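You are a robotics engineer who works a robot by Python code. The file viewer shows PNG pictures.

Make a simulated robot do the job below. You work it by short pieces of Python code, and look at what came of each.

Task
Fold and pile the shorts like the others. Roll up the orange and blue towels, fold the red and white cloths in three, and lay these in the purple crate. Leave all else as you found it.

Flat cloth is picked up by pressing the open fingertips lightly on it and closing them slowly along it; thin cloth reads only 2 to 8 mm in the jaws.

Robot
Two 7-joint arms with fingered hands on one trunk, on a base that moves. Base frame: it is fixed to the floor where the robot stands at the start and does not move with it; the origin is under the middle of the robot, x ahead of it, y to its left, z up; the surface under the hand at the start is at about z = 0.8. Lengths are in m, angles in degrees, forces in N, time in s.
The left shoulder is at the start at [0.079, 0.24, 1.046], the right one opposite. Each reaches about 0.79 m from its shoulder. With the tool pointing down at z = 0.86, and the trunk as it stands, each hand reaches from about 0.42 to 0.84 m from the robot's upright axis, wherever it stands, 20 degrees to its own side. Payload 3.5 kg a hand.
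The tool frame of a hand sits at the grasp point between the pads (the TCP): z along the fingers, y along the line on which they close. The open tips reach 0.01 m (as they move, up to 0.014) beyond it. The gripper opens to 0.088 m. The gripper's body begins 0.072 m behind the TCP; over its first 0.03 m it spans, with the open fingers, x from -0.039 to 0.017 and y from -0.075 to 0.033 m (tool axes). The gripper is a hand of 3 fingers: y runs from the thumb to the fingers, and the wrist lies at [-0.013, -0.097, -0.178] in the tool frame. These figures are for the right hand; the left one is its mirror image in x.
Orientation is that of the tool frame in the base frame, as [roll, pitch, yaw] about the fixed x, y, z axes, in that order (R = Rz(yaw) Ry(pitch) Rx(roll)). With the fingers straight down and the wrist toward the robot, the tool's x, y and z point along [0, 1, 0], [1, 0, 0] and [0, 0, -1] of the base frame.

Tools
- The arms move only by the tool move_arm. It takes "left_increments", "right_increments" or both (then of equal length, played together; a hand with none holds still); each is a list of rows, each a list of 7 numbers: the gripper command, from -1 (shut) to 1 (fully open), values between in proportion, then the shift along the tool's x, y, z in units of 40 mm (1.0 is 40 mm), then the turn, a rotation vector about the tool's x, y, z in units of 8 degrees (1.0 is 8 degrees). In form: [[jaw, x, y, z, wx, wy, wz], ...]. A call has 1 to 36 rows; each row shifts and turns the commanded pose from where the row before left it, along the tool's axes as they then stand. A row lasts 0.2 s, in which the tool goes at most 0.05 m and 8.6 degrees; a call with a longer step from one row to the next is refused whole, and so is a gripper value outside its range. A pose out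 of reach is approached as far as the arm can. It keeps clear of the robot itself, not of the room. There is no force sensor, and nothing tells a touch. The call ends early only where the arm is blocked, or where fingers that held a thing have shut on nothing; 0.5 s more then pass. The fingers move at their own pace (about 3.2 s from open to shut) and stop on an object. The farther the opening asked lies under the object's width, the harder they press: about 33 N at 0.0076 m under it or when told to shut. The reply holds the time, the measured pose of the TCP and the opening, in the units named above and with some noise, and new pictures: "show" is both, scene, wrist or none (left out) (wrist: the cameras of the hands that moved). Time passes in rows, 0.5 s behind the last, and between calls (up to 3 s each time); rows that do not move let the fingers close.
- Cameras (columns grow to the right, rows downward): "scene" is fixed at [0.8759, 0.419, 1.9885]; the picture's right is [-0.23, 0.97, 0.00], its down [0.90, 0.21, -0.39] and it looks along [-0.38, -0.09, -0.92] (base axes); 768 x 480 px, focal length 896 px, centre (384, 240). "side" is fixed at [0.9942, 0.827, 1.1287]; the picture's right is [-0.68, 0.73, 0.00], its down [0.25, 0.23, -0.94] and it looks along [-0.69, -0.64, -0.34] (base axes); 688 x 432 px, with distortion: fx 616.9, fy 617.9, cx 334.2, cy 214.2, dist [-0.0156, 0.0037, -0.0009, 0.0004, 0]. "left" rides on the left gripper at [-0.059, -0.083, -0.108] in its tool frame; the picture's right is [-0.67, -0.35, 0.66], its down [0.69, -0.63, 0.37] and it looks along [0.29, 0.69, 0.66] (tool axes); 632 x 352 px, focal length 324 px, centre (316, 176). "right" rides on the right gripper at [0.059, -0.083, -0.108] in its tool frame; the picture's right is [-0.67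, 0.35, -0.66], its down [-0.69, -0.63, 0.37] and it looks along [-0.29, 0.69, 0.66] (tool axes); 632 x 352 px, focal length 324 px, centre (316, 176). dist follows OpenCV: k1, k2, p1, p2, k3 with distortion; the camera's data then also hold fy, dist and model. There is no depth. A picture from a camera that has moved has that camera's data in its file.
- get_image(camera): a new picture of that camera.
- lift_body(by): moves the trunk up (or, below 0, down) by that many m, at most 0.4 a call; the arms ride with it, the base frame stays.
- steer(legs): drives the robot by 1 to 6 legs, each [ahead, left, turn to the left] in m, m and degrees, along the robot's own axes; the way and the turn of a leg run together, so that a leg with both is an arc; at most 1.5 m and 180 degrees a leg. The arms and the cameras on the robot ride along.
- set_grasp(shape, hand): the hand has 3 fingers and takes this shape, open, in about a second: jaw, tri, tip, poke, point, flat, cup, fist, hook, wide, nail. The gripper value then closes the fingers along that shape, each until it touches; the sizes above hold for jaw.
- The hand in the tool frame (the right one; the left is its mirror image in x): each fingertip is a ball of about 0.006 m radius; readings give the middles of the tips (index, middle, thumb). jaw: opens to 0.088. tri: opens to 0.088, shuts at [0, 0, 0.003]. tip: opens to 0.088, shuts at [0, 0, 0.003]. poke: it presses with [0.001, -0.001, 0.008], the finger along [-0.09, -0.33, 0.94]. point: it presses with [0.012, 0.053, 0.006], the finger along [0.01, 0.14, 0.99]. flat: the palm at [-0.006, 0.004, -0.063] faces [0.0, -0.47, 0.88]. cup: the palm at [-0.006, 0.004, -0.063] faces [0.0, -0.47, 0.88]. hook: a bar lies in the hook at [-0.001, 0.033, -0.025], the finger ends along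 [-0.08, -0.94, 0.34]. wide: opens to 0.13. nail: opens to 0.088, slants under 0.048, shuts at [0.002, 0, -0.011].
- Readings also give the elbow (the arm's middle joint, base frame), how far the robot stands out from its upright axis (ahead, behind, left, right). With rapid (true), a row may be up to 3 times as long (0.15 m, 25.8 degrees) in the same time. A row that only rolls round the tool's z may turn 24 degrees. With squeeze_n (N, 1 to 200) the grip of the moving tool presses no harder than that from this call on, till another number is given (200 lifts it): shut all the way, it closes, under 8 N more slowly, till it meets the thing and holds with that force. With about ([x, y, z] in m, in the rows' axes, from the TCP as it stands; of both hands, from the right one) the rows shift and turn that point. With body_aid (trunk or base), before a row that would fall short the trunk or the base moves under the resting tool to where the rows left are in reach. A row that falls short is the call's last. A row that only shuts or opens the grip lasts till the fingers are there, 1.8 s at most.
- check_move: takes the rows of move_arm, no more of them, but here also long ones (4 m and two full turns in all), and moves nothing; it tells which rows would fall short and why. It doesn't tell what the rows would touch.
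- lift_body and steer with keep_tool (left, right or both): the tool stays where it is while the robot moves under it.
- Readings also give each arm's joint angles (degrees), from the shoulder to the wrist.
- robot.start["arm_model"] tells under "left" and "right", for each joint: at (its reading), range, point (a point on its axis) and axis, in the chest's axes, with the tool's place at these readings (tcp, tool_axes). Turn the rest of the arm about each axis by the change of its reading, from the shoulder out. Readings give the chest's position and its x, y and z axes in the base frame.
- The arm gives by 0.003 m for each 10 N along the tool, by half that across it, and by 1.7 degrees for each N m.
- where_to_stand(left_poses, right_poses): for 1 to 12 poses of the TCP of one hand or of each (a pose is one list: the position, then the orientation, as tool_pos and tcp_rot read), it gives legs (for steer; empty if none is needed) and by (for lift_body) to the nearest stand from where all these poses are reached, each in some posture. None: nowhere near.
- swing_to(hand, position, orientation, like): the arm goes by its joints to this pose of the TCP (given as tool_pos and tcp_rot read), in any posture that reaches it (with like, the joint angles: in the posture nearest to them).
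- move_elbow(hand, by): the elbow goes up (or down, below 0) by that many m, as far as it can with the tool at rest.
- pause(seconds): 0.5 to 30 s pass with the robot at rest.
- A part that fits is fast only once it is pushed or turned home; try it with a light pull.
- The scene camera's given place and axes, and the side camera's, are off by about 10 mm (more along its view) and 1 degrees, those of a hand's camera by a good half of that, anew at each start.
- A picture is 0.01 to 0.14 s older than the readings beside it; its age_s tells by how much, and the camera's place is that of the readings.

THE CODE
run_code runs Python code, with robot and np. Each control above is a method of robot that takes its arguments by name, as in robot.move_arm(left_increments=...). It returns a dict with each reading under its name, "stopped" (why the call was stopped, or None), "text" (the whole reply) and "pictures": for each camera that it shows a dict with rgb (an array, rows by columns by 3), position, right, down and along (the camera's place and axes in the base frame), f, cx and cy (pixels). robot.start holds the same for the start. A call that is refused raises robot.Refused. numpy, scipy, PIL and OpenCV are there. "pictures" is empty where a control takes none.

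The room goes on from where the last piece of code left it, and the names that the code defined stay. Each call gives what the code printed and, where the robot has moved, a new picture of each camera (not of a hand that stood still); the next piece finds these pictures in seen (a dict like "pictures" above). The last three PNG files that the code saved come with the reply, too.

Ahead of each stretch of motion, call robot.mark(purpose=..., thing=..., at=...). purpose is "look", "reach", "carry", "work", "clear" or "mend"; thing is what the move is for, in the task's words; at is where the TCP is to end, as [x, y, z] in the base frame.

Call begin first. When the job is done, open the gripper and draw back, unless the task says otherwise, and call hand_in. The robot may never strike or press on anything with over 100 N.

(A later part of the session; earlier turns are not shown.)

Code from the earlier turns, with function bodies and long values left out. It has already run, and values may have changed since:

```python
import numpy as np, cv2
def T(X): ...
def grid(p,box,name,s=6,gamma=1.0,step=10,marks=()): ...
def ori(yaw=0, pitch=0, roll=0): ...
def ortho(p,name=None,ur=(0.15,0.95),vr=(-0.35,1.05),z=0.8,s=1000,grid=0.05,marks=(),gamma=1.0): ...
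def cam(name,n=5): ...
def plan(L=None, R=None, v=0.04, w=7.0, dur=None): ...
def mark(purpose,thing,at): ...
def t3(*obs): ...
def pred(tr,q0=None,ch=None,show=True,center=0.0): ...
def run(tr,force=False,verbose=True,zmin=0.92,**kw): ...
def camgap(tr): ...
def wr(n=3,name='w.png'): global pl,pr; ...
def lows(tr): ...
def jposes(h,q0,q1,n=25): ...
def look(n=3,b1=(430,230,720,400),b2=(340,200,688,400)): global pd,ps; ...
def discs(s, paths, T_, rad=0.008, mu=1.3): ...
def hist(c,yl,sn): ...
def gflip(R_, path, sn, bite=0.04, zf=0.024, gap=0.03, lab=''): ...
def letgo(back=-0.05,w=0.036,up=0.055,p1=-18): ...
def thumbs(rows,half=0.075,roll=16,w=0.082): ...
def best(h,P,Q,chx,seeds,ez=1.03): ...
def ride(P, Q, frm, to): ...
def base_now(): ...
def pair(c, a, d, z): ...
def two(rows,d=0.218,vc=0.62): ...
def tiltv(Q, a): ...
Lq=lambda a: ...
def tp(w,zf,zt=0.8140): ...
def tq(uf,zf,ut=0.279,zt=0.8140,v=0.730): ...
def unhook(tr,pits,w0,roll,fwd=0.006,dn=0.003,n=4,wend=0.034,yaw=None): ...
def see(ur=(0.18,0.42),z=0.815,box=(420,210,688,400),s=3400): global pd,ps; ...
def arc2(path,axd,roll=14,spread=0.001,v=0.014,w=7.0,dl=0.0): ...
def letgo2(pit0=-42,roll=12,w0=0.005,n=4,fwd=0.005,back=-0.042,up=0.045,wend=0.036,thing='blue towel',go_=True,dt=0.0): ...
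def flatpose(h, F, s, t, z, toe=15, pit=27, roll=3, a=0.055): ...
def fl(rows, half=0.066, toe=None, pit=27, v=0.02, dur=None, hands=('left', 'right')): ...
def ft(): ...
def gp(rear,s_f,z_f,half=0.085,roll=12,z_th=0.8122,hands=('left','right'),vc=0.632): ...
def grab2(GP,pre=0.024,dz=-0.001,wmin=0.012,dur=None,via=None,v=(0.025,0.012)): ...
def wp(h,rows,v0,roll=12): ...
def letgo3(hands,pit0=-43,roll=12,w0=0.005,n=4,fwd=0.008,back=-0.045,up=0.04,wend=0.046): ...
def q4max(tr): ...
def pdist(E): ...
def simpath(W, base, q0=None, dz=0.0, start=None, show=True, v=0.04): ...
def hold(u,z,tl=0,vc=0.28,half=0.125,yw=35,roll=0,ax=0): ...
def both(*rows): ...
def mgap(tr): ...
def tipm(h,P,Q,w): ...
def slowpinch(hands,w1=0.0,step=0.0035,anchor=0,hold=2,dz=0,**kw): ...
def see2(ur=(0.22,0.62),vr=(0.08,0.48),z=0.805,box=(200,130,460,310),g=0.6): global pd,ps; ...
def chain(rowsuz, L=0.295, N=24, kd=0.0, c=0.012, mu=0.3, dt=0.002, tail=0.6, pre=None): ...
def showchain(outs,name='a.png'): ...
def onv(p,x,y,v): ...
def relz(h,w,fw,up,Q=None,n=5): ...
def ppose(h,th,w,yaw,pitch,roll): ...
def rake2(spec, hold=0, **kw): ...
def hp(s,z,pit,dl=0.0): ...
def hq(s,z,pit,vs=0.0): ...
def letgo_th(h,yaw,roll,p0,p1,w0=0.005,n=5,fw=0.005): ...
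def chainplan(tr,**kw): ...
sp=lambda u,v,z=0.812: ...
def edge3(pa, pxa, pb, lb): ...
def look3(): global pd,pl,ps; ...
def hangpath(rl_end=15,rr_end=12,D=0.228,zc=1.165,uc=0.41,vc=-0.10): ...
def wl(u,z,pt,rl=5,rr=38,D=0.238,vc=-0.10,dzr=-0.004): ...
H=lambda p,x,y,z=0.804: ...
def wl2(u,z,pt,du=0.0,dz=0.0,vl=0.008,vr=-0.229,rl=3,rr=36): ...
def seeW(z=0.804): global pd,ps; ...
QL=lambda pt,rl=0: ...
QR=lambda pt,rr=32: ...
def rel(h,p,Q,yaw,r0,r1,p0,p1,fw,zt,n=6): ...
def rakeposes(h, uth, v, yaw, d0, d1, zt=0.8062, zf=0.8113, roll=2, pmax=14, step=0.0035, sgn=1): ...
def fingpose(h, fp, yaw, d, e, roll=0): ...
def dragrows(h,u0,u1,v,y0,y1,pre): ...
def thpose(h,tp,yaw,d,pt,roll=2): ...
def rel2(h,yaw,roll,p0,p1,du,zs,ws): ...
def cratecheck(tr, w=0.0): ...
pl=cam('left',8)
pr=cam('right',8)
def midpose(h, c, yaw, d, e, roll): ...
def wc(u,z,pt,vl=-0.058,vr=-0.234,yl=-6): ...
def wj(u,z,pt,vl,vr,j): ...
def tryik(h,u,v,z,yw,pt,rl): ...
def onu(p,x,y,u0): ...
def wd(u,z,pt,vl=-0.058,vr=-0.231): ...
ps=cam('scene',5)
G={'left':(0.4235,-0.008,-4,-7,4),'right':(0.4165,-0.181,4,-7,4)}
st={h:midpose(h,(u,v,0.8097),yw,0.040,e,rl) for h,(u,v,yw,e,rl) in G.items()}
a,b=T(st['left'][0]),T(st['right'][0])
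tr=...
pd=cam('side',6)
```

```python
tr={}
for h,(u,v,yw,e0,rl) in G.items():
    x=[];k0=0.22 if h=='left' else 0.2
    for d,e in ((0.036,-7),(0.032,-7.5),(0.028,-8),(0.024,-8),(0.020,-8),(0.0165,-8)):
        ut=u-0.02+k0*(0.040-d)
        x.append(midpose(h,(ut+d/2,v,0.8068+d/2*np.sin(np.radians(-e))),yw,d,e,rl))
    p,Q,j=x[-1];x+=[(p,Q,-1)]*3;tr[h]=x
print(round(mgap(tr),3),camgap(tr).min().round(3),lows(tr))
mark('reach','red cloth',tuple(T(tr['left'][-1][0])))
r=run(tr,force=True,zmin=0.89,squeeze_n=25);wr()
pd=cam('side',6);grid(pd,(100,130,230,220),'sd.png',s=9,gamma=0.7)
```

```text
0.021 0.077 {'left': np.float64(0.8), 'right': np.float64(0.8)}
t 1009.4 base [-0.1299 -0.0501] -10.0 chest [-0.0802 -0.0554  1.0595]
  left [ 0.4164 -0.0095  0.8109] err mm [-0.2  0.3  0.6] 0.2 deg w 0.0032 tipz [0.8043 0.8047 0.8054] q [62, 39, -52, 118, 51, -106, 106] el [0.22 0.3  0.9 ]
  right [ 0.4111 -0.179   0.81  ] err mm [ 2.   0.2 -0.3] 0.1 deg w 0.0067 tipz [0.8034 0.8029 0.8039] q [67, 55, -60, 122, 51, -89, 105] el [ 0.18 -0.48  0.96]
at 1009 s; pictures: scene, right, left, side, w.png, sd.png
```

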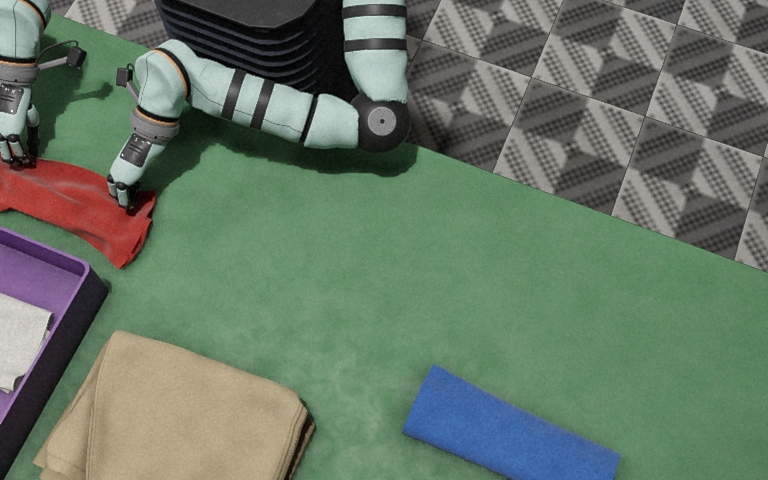

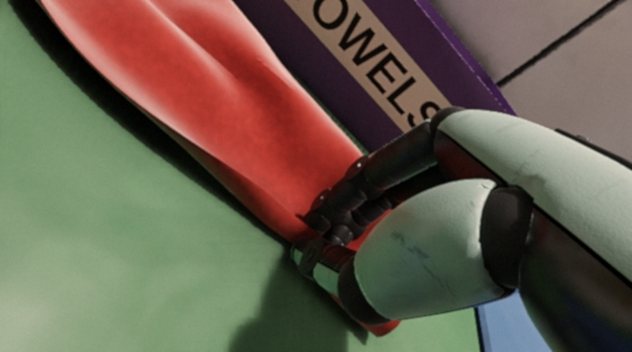

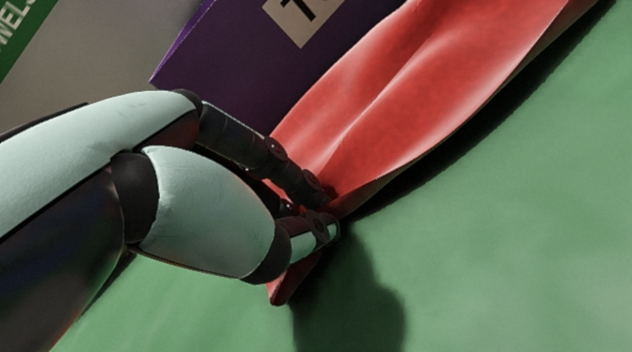

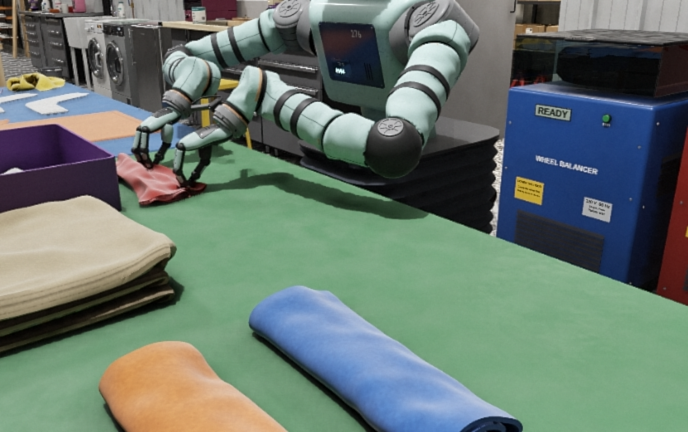

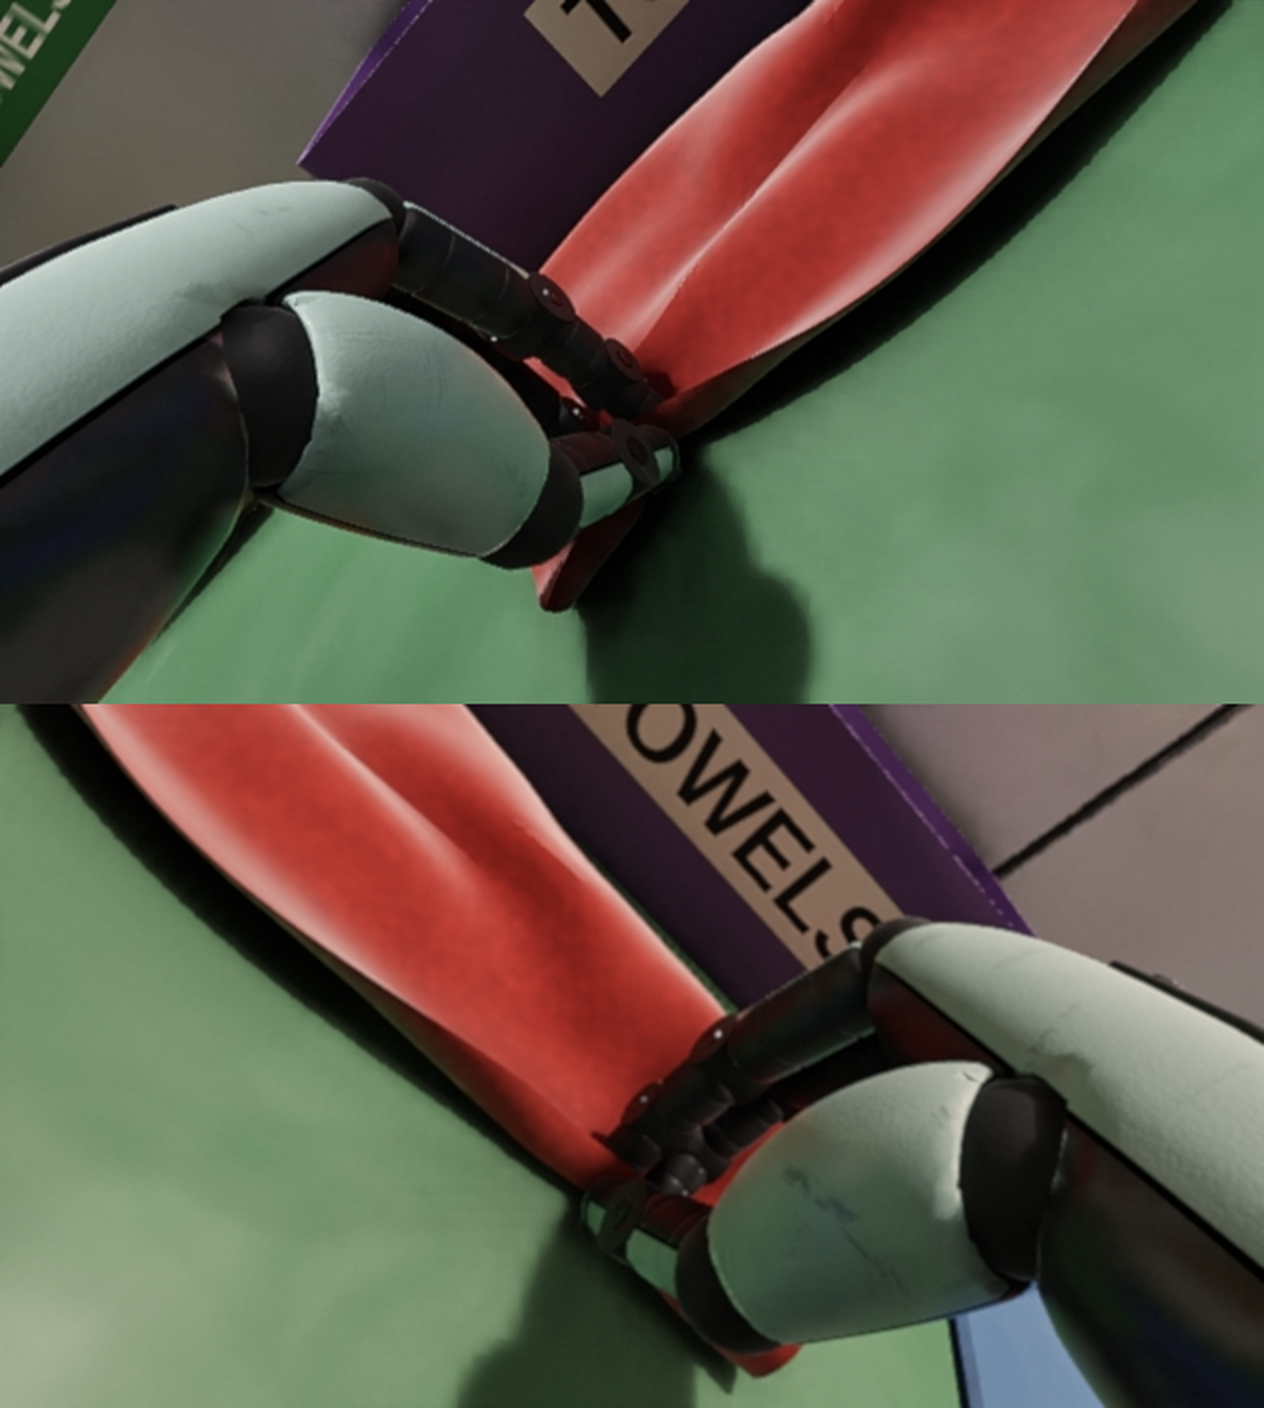

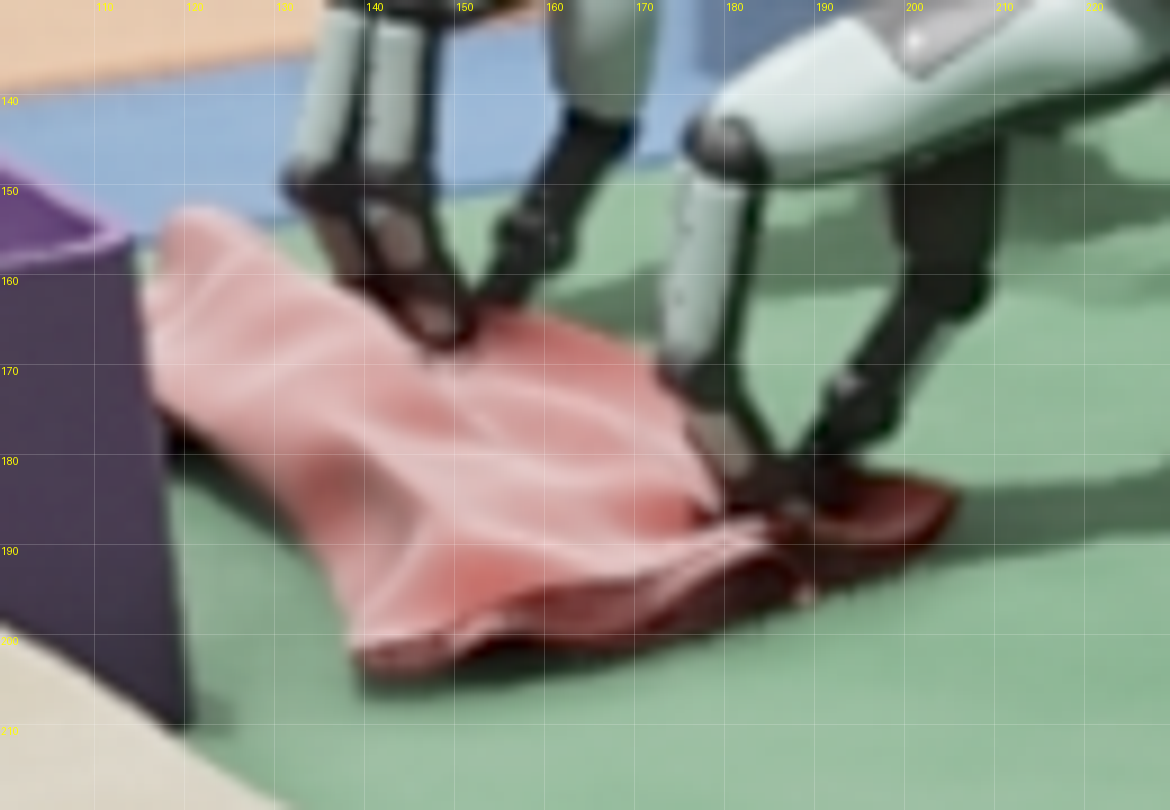

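```python
L=[((0.418,-0.0098,0.84),ori(-4,6,-4),None),((0.43,-0.009,0.94),ori(-5,3,-5),None),((0.44,-0.008,1.09),ori(-6,4,-6),None)]
R=[((0.413,-0.1792,0.84),ori(4,6,4),None),((0.43,-0.180,0.94),ori(5,3,5),None),((0.44,-0.180,1.09),ori(6,4,6),None)]
tr=plan(L=L,R=R,v=[0.010,0.02,0.024])
print({h:len(x) for h,x in tr.items()},mgap(tr),camgap(tr).min(),q4max(tr))
mark('carry','red cloth',(0.44,-0.008,1.09))
r=run(tr,force=True,zmin=0.89);wr()
pd=cam('side',6);grid(pd,(90,0,230,200),'sd.png',s=6,gamma=0.7)
ps=cam('scene',5);grid(ps,(0,60,190,240),'sc.png',s=5,gamma=0.7,step=20)
```

```text
{'left': 17, 'right': 17} 0.020158233737420535 0.07615823373742053 {'left': np.float64(117.1), 'right': np.float64(121.8)}
t 1013.9 base [-0.1299 -0.0501] -10.0 chest [-0.0795 -0.0555  1.06  ]
  left [ 0.4392 -0.0074  1.0903] err mm [-0.8  0.6  0.3] 0.4 deg w 0.0016 tipz [1.081  1.0833 1.0844] q [100, 45, -38, 101, 108, -129, 109] el [0.27 0.27 1.1 ]
  right [ 0.4406 -0.1797  1.0901] err mm [0.6 0.3 0.1] 0.4 deg w 0.0051 tipz [1.0825 1.0819 1.0842] q [104, 60, -49, 103, 108, -107, 94] el [ 0.22 -0.46  1.14]
at 1015 s; pictures: scene, right, left, side, w.png, sd.png, sc.png
```

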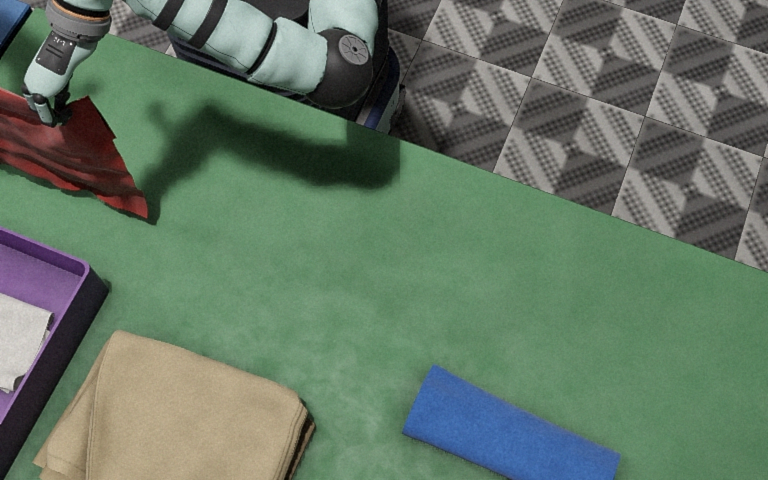

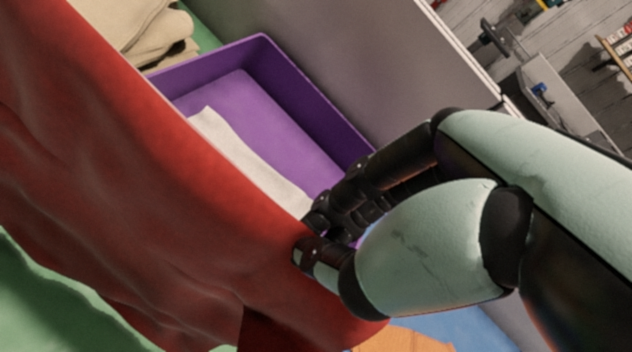

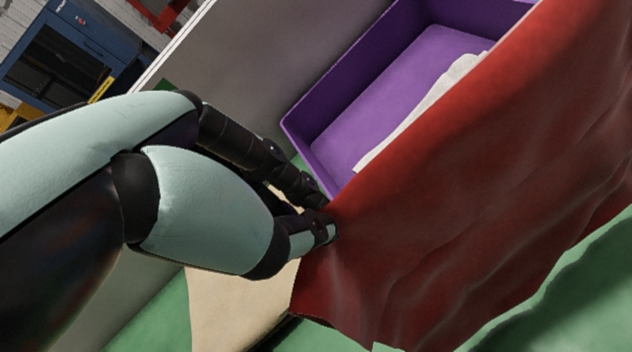

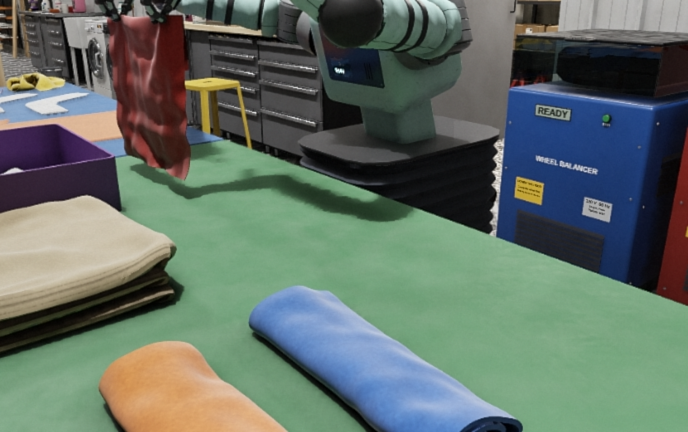

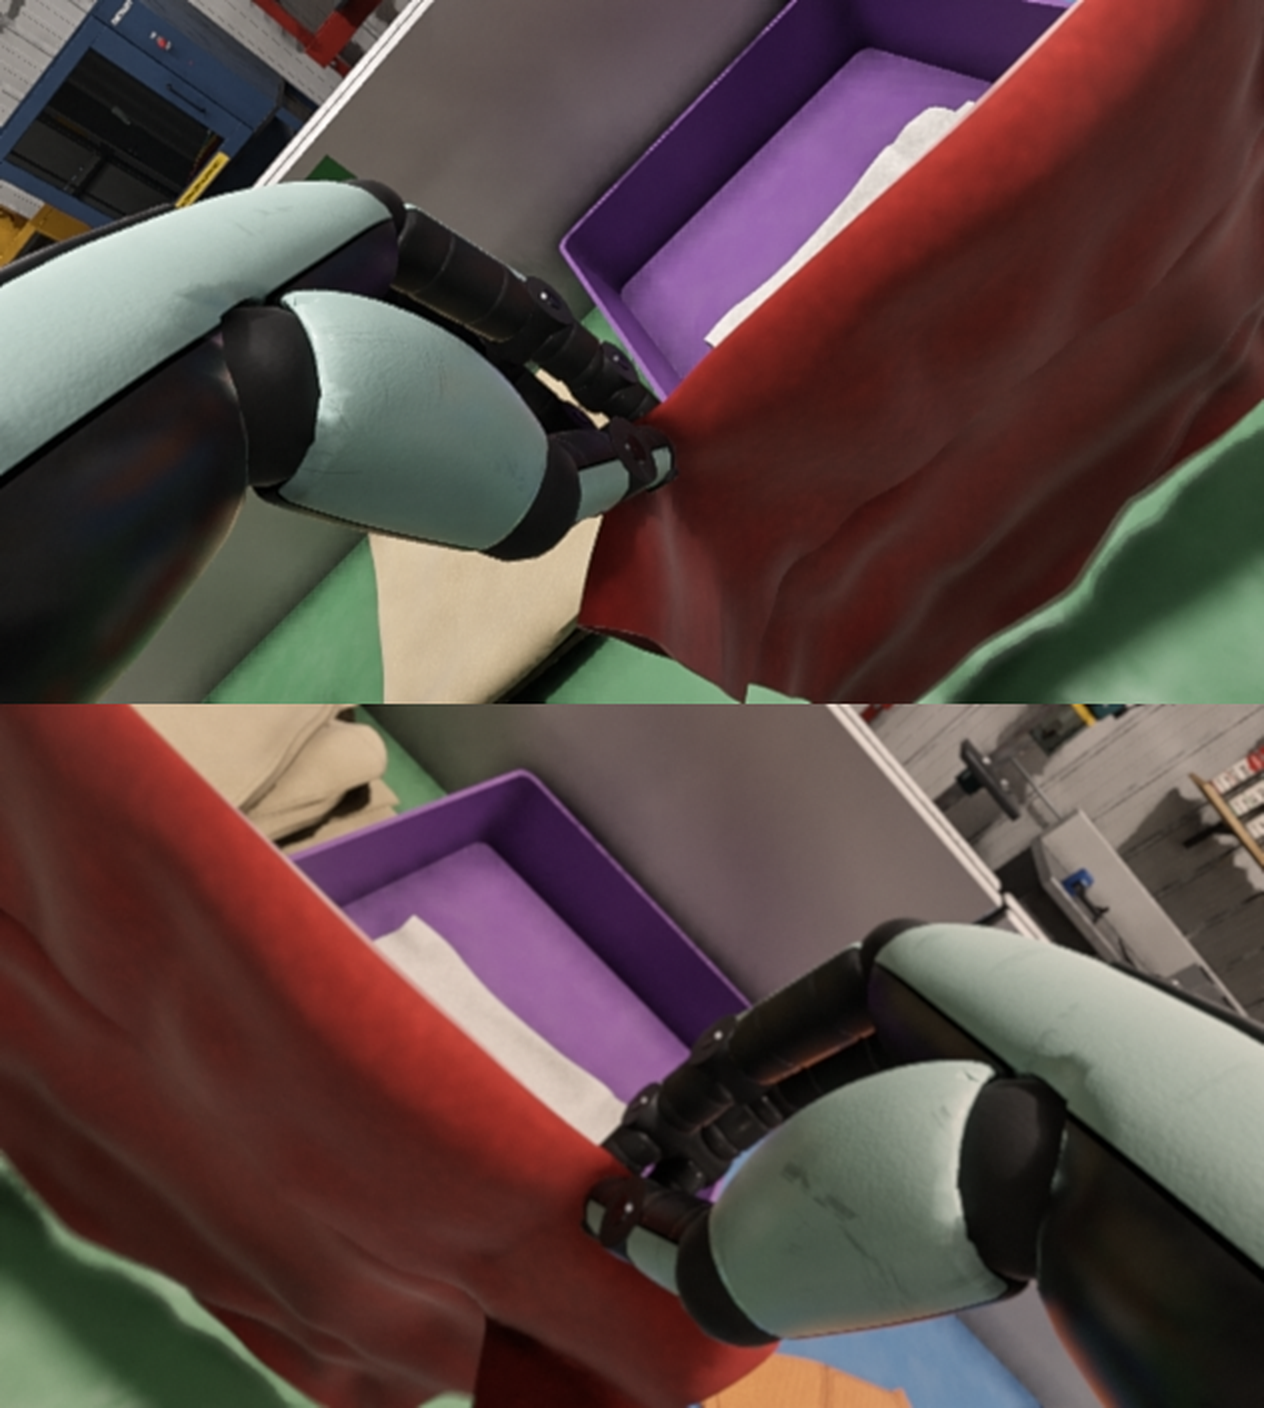

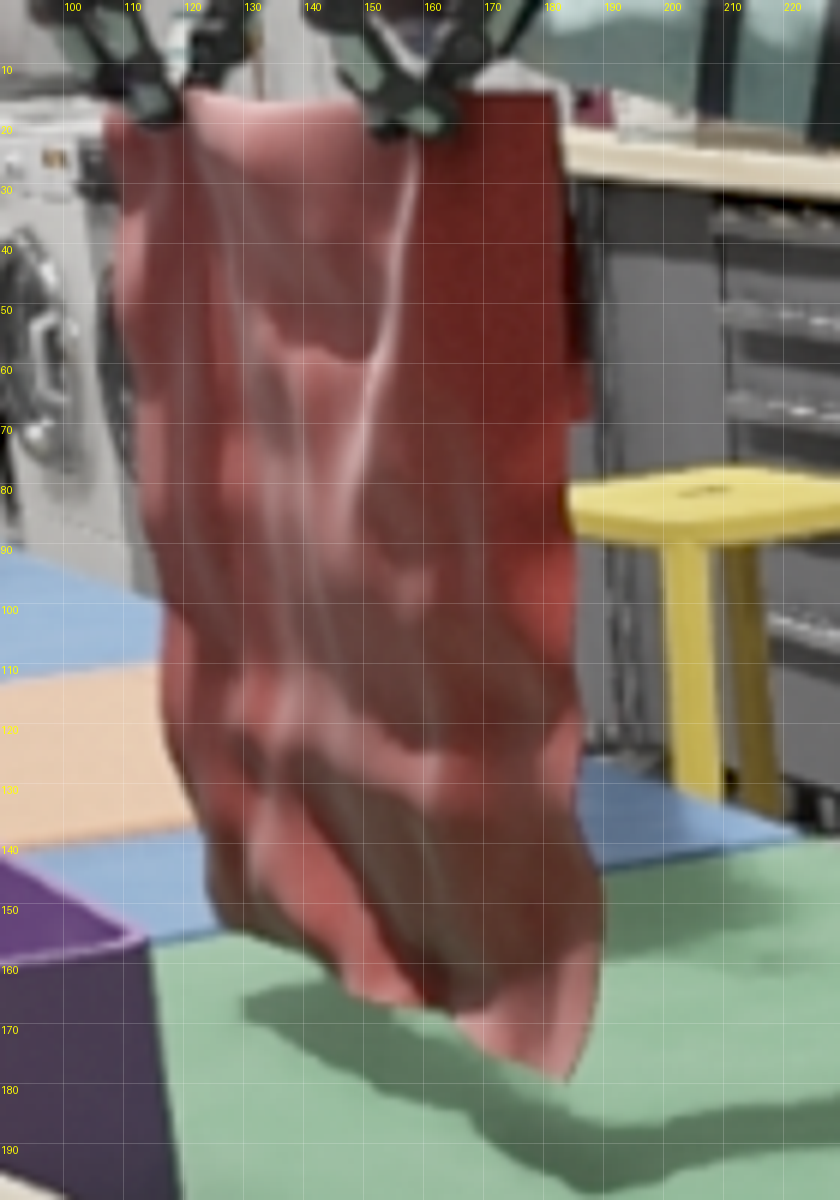

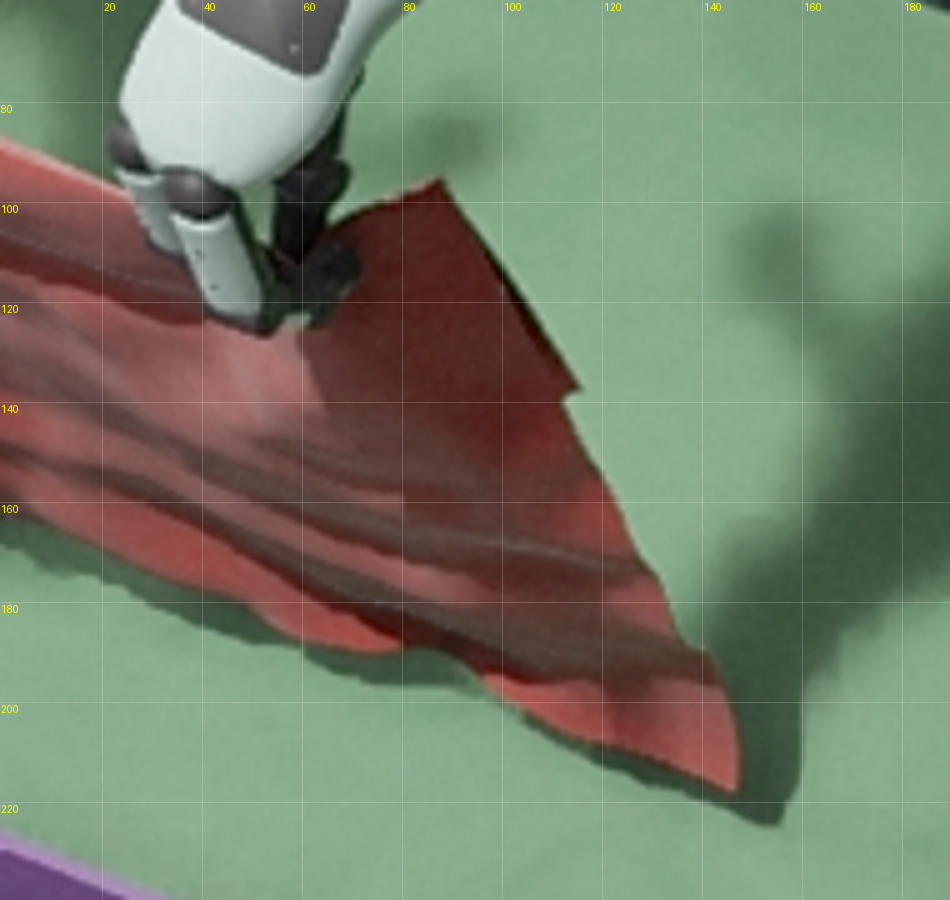

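```python
print('F left',t3((pd,188.5,69),(ps,115.5,137.5),(pl,372,351)))
print('top left',t3((pd,182,14.5),(ps,88,95.5)))
print('bottom left',t3((pd,183.5,180),(ps,147,218)))
print('bottom right',onv(pd,126,154,-0.22),'mid',onv(pd,150,166,-0.10))
pr1=cam('right',6);pl1=cam('left',6)
grid(pr1,(100,220,400,352),'a.png',s=4,gamma=0.45,step=20)
grid(pl1,(330,0,632,352),'b.png',s=3.2,gamma=0.45,step=20)
```

```text
[0.4176 0.0281 1.0121] [[-0.5, 0.5], [0.2, -1.0], [-1.1, -0.2]]
F left [0.4176 0.0281 1.0121]
[0.4145 0.0168 1.0962] [[-0.1, 0.0], [0.1, -0.1]]
top left [0.4145 0.0168 1.0962]
[0.4477 0.0385 0.8353] [[0.2, -0.0], [-0.2, 0.2]]
bottom left [0.4477 0.0385 0.8353]
bottom right [ 0.4474 -0.22    0.8295] mid [ 0.4484 -0.1     0.8304]
at 1015 s; pictures: a.png, b.png
```

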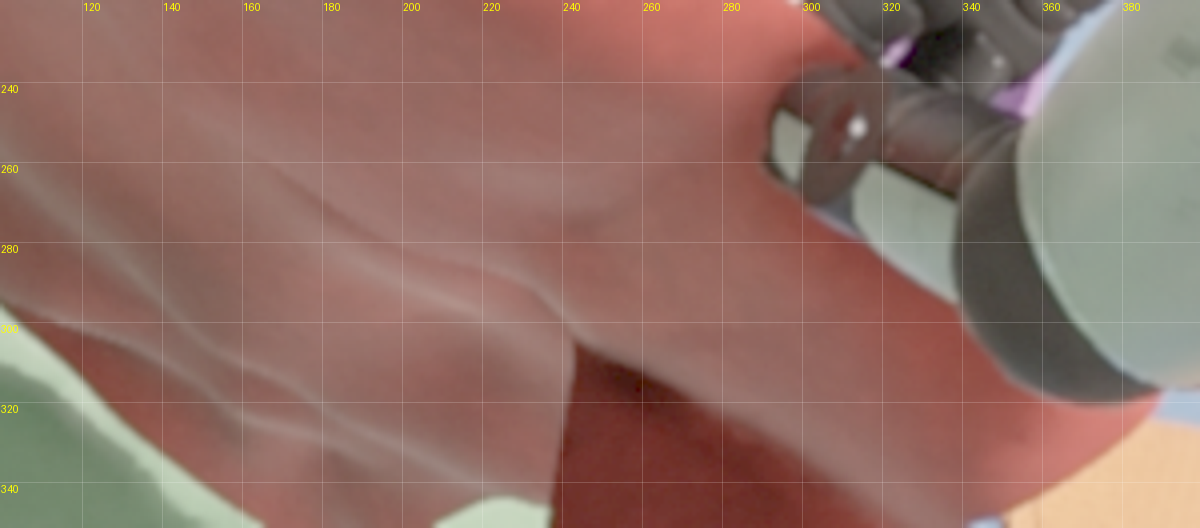

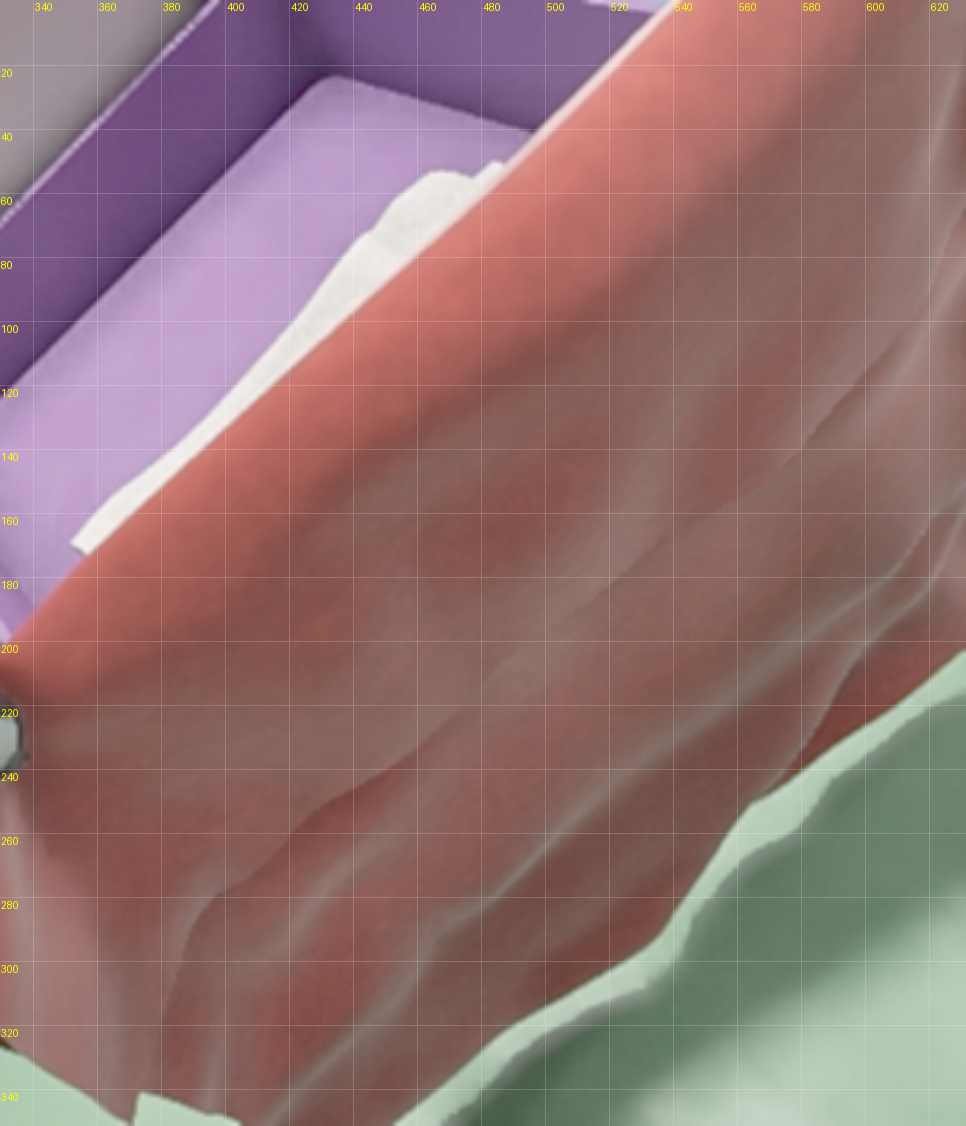

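```python
def wd(u,z,pt,vl=-0.008,vr=-0.180): return wc(u,z,pt,vl,vr)
t2=None
for w in [wd(0.45,1.05,2),wd(0.40,1.02,-2),wd(0.335,0.955,-8),wd(0.40,0.935,-8),wd(0.47,0.83,-8),wd(0.42,0.87,0),wd(0.345,0.811,7)]:
    t2=plan(**both(w),v=0.03) if t2 is None else chainplan(t2,**both(w),v=0.03)
    print(w[0][0],round(mgap({h:x[-1:] for h,x in t2.items()}),3),q4max(t2));q=pred(t2)
```

```text
(0.45, -0.008, 1.05) 0.036 {'left': np.float64(100.6), 'right': np.float64(102.4)}
 pred left q [94, 43, -37, 101, 102, -126, 105] el end [0.28 0.26 1.07] min z 1.07 v 0.26..0.26 err 0.0003
 pred right q [99, 58, -50, 102, 104, -104, 92] el end [ 0.22 -0.46  1.11] min z 1.11 v -0.46..-0.46 err 0.0002
(0.4, -0.008, 1.02) 0.034 {'left': np.float64(111.2), 'right': np.float64(113.4)}
 pred left q [92, 47, -41, 111, 110, -128, 117] el end [0.27 0.28 1.07] min z 1.07 v 0.26..0.28 err 0.0003
 pred right q [98, 62, -52, 113, 108, -106, 100] el end [ 0.21 -0.47  1.11] min z 1.11 v -0.47..-0.46 err 0.0002
(0.335, -0.008, 0.955) 0.032 {'left': np.float64(124.4), 'right': np.float64(127.3)}
 pred left q [88, 49, -47, 124, 112, -127, 128] el end [0.26 0.3  1.05] min z 1.05 v 0.26..0.30 err 0.0003
 pred right q [92, 66, -55, 127, 108, -104, 110] el end [ 0.2  -0.49  1.09] min z 1.09 v -0.49..-0.46 err 0.0002
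(0.4, -0.008, 0.935) 0.032 {'left': np.float64(124.4), 'right': np.float64(127.3)}
 pred left q [82, 43, -42, 111, 102, -124, 113] el end [0.26 0.28 1.01] min z 1.01 v 0.26..0.30 err 0.0003
 pred right q [88, 60, -55, 113, 101, -101, 98] el end [ 0.22 -0.48  1.07] min z 1.07 v -0.49..-0.46 err 0.0003
(0.47, -0.008, 0.83) 0.032 {'left': np.float64(124.4), 'right': np.float64(127.3)}
 pred left q [70, 34, -41, 93, 76, -107, 88] el end [0.25 0.26 0.93] min z 0.93 v 0.26..0.30 err 0.0003
 pred right q [78, 49, -56, 95, 83, -88, 82] el end [ 0.23 -0.44  0.99] min z 0.99 v -0.49..-0.44 err 0.0003
(0.42, -0.008, 0.87) 0.035 {'left': np.float64(124.4), 'right': np.float64(127.3)}
 pred left q [68, 39, -41, 113, 77, -116, 103] el end [0.24 0.28 0.94] min z 0.93 v 0.26..0.30 err 0.0003
 pred right q [77, 57, -55, 115, 79, -92, 96] el end [ 0.21 -0.48  1.01] min z 0.99 v -0.49..-0.44 err 0.0003
(0.345, -0.008, 0.811) 0.038 {'left': np.float64(130.2), 'right': np.float64(133.7)}
 pred left q [55, 39, -49, 130, 58, -117, 112] el end [0.19 0.31 0.88] min z 0.88 v 0.26..0.31 err 0.0003
 pred right q [63, 59, -59, 134, 57, -95, 110] el end [ 0.17 -0.5   0.96] min z 0.96 v -0.50..-0.44 err 0.0003
at 1015 s; pictures: none, as the robot has not moved
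```

```python
tr=plan(**both(wd(0.452,1.068,3),wd(0.442,1.050,2),wd(0.413,1.034,-1),wd(0.375,1.002,-5),wd(0.337,0.963,-8)),v=[0.012,0.011,0.013,0.015,0.014])
print({h:len(x) for h,x in tr.items()},mgap(tr),camgap(tr).min(),q4max(tr))
mark('mend','red cloth',(0.337,-0.008,0.963))
r=run(tr,force=True);wr()
pd=cam('side',6);grid(pd,(120,60,260,210),'sd.png',s=7,gamma=0.7)
ps=cam('scene',5);grid(ps,(0,60,200,240),'sc.png',s=5,gamma=0.7,step=20)
```

```text
{'left': 16, 'right': 16} 0.03155245380645638 0.08755245380645638 {'left': np.float64(123.6), 'right': np.float64(126.5)}
t 1018.7 base [-0.1299 -0.0501] -10.0 chest [-0.0795 -0.0553  1.0588]
  left [ 0.3358 -0.0076  0.9629] err mm [-1.2  0.4 -0.1] 0.4 deg w 0.0016 tipz [0.9516 0.9558 0.9572] q [90, 50, -47, 124, 114, -127, 129] el [0.26 0.3  1.05]
  right [ 0.3374 -0.1791  0.9623] err mm [ 0.4  0.9 -0.7] 0.2 deg w 0.0051 tipz [0.9529 0.9525 0.9567] q [95, 67, -56, 127, 110, -104, 109] el [ 0.19 -0.49  1.1 ]
at 1019 s; pictures: scene, right, left, side, w.png, sd.png, sc.png
```

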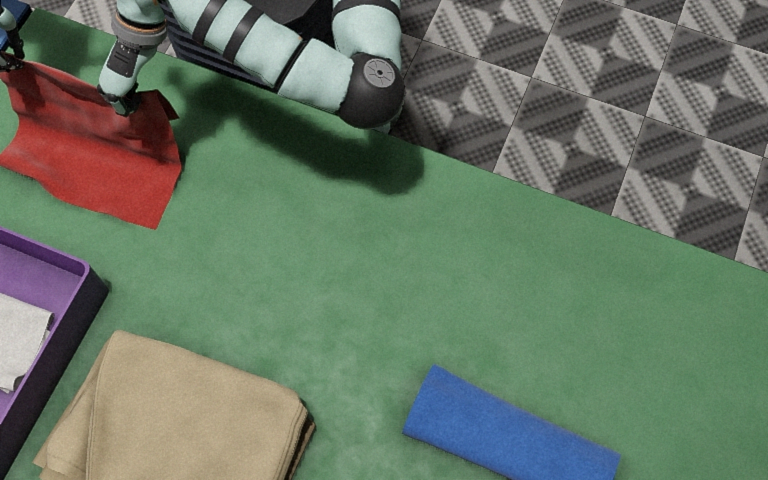

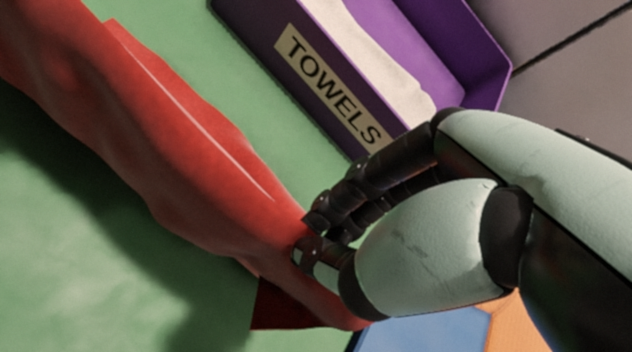

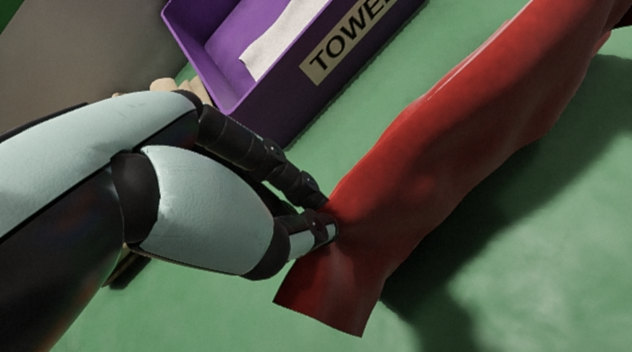

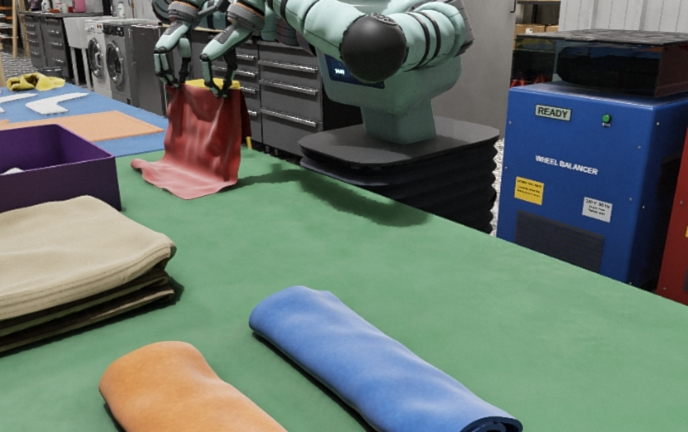

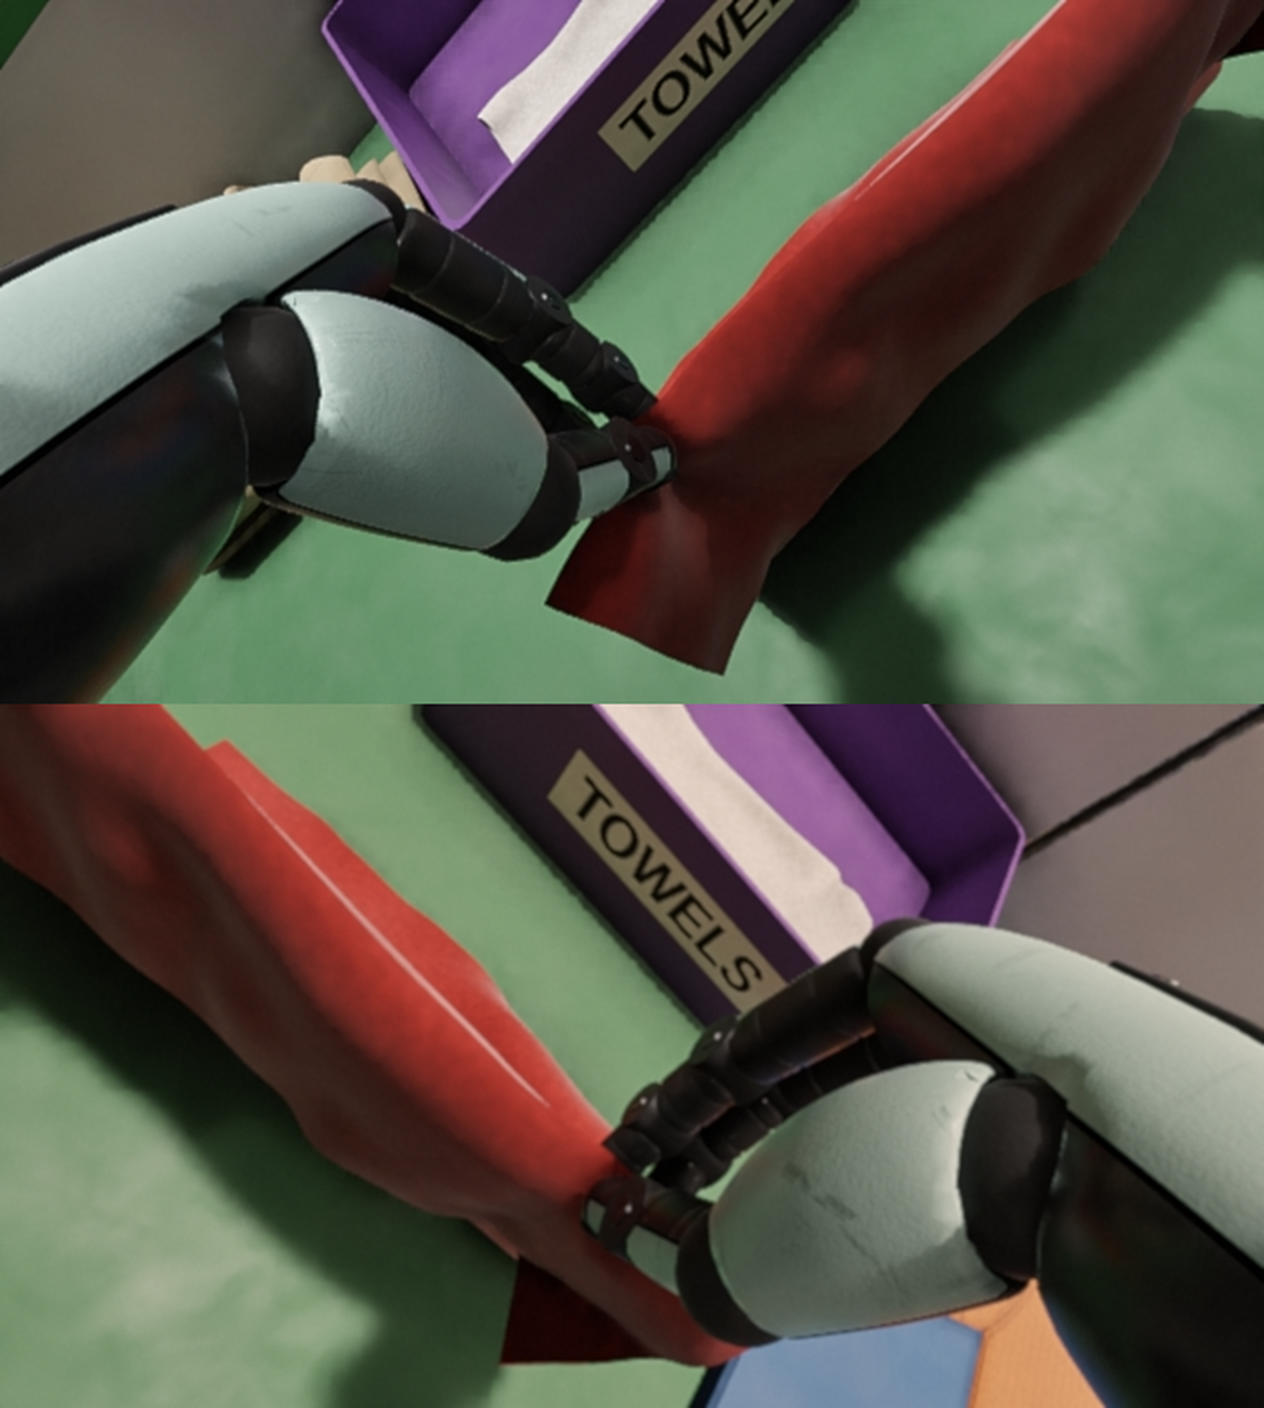

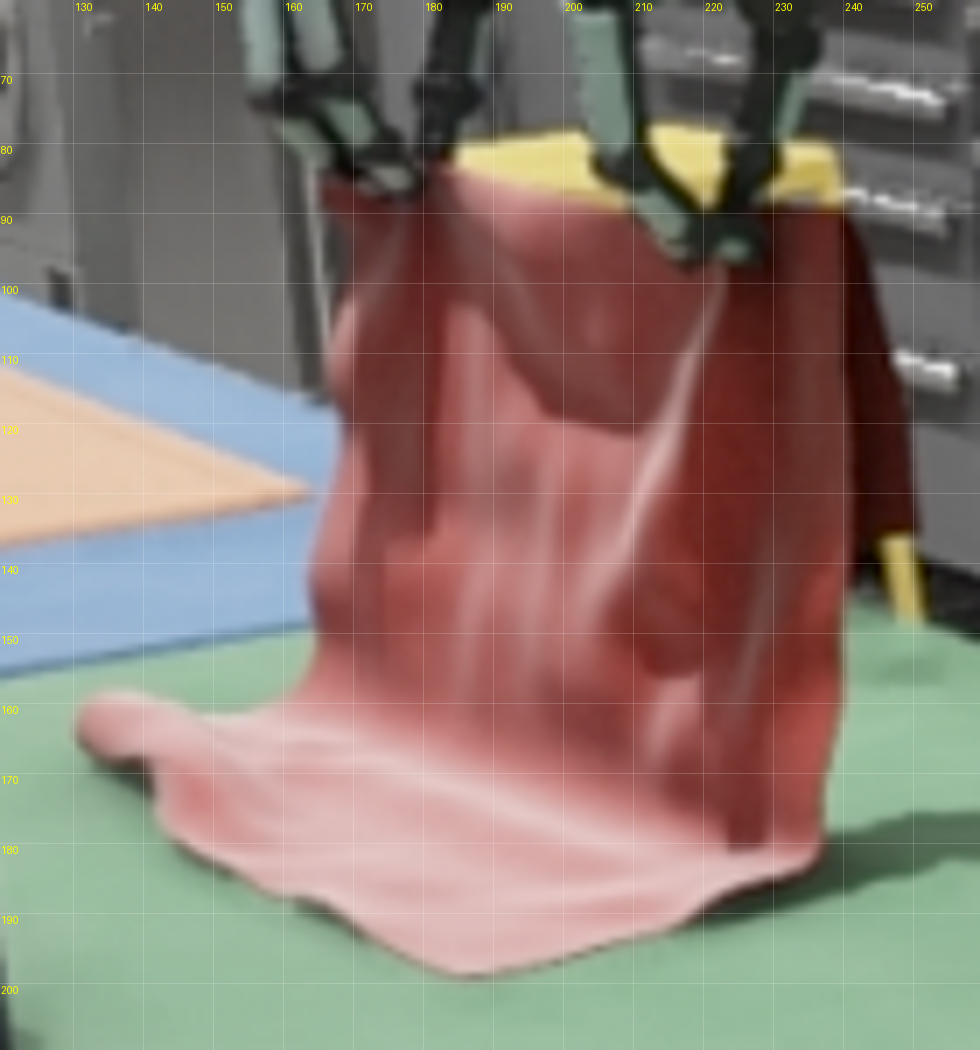

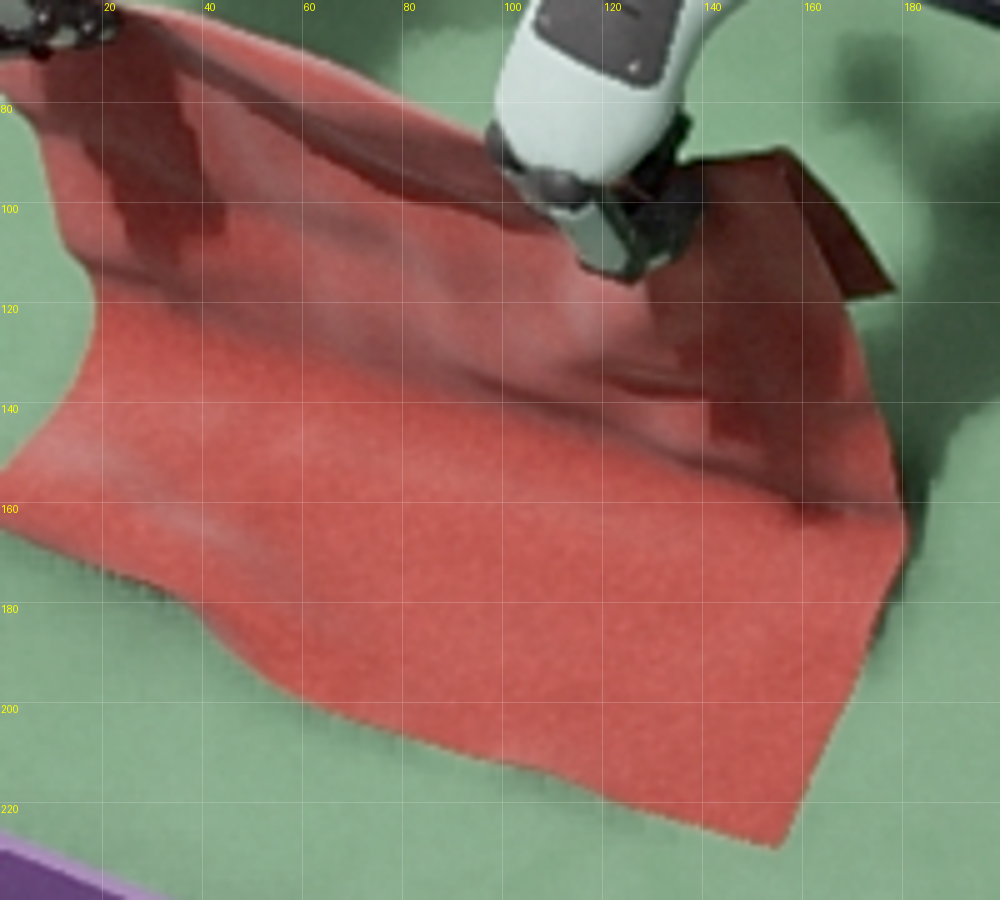

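```python
print([H(ps,x,y,0.803) for x,y in ((155.5,229),(105,213.5),(60,200),(36,180),(0,165))])
print('bend',t3((ps,181,166),(pd,237,182)))
print('hump',t3((ps,1,158),(pd,130.5,164)))
print('dog ear tip',H(pr,250,330,0.895),H(pr,259,277,0.888))
```

```text
[array([0.4484, 0.0439, 0.803 ]), array([ 0.4537, -0.0354,  0.803 ]), array([ 0.4589, -0.1069,  0.803 ]), array([ 0.4434, -0.1561,  0.803 ]), array([ 0.4415, -0.2184,  0.803 ])]
[0.3463 0.0356 0.8109] [[0.2, -0.2], [-0.2, 0.0]]
bend [0.3463 0.0356 0.8109]
[ 0.4362 -0.2211  0.8077] [[-2.0, 2.0], [2.1, -0.4]]
hump [ 0.4362 -0.2211  0.8077]
dog ear tip [ 0.3129 -0.2006  0.895 ] [ 0.3396 -0.1886  0.888 ]
at 1019 s; pictures: none, as the robot has not moved
```

```python
tr=plan(**both(wd(0.386,0.957,-8),wd(0.437,0.935,-7),wd(0.474,0.897,-5),wd(0.484,0.86,-2),wd(0.483,0.828,2)),v=[0.016,0.018,0.016,0.013,0.010])
print({h:len(x) for h,x in tr.items()},mgap(tr),camgap(tr).min(),q4max(tr),cratecheck(tr))
mark('mend','red cloth',(0.483,-0.008,0.828))
r=run(tr,force=True,zmin=0.89);wr()
pd=cam('side',6);grid(pd,(110,120,260,215),'sd.png',s=8,gamma=0.7)
ps=cam('scene',5);ortho(ps,'b.png',(0.31,0.55),(-0.26,0.08),z=0.812,s=3000,gamma=0.6,grid=0.02)
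```

```text
{'left': 18, 'right': 18} 0.03155245380645637 0.08755245380645636 {'left': np.float64(122.5), 'right': np.float64(125.4)} {'left': (np.float64(0.0155), ('near', 13, 6)), 'right': (np.float64(0.0155), ('near', 13, 6))}
t 1022.6 base [-0.1299 -0.0501] -10.0 chest [-0.0794 -0.0555  1.0598]
  left [ 0.4824 -0.0076  0.8288] err mm [-0.6  0.4  0.8] 0.3 deg w 0.0016 tipz [0.8191 0.8218 0.823 ] q [67, 35, -42, 99, 63, -99, 87] el [0.24 0.27 0.92]
  right [ 0.4838 -0.1796  0.8279] err mm [ 0.8  0.4 -0.1] 0.2 deg w 0.0051 tipz [0.82   0.8195 0.822 ] q [74, 50, -55, 100, 69, -81, 83] el [ 0.21 -0.45  0.98]
at 1023 s; pictures: scene, right, left, side, w.png, sd.png, b.png
```

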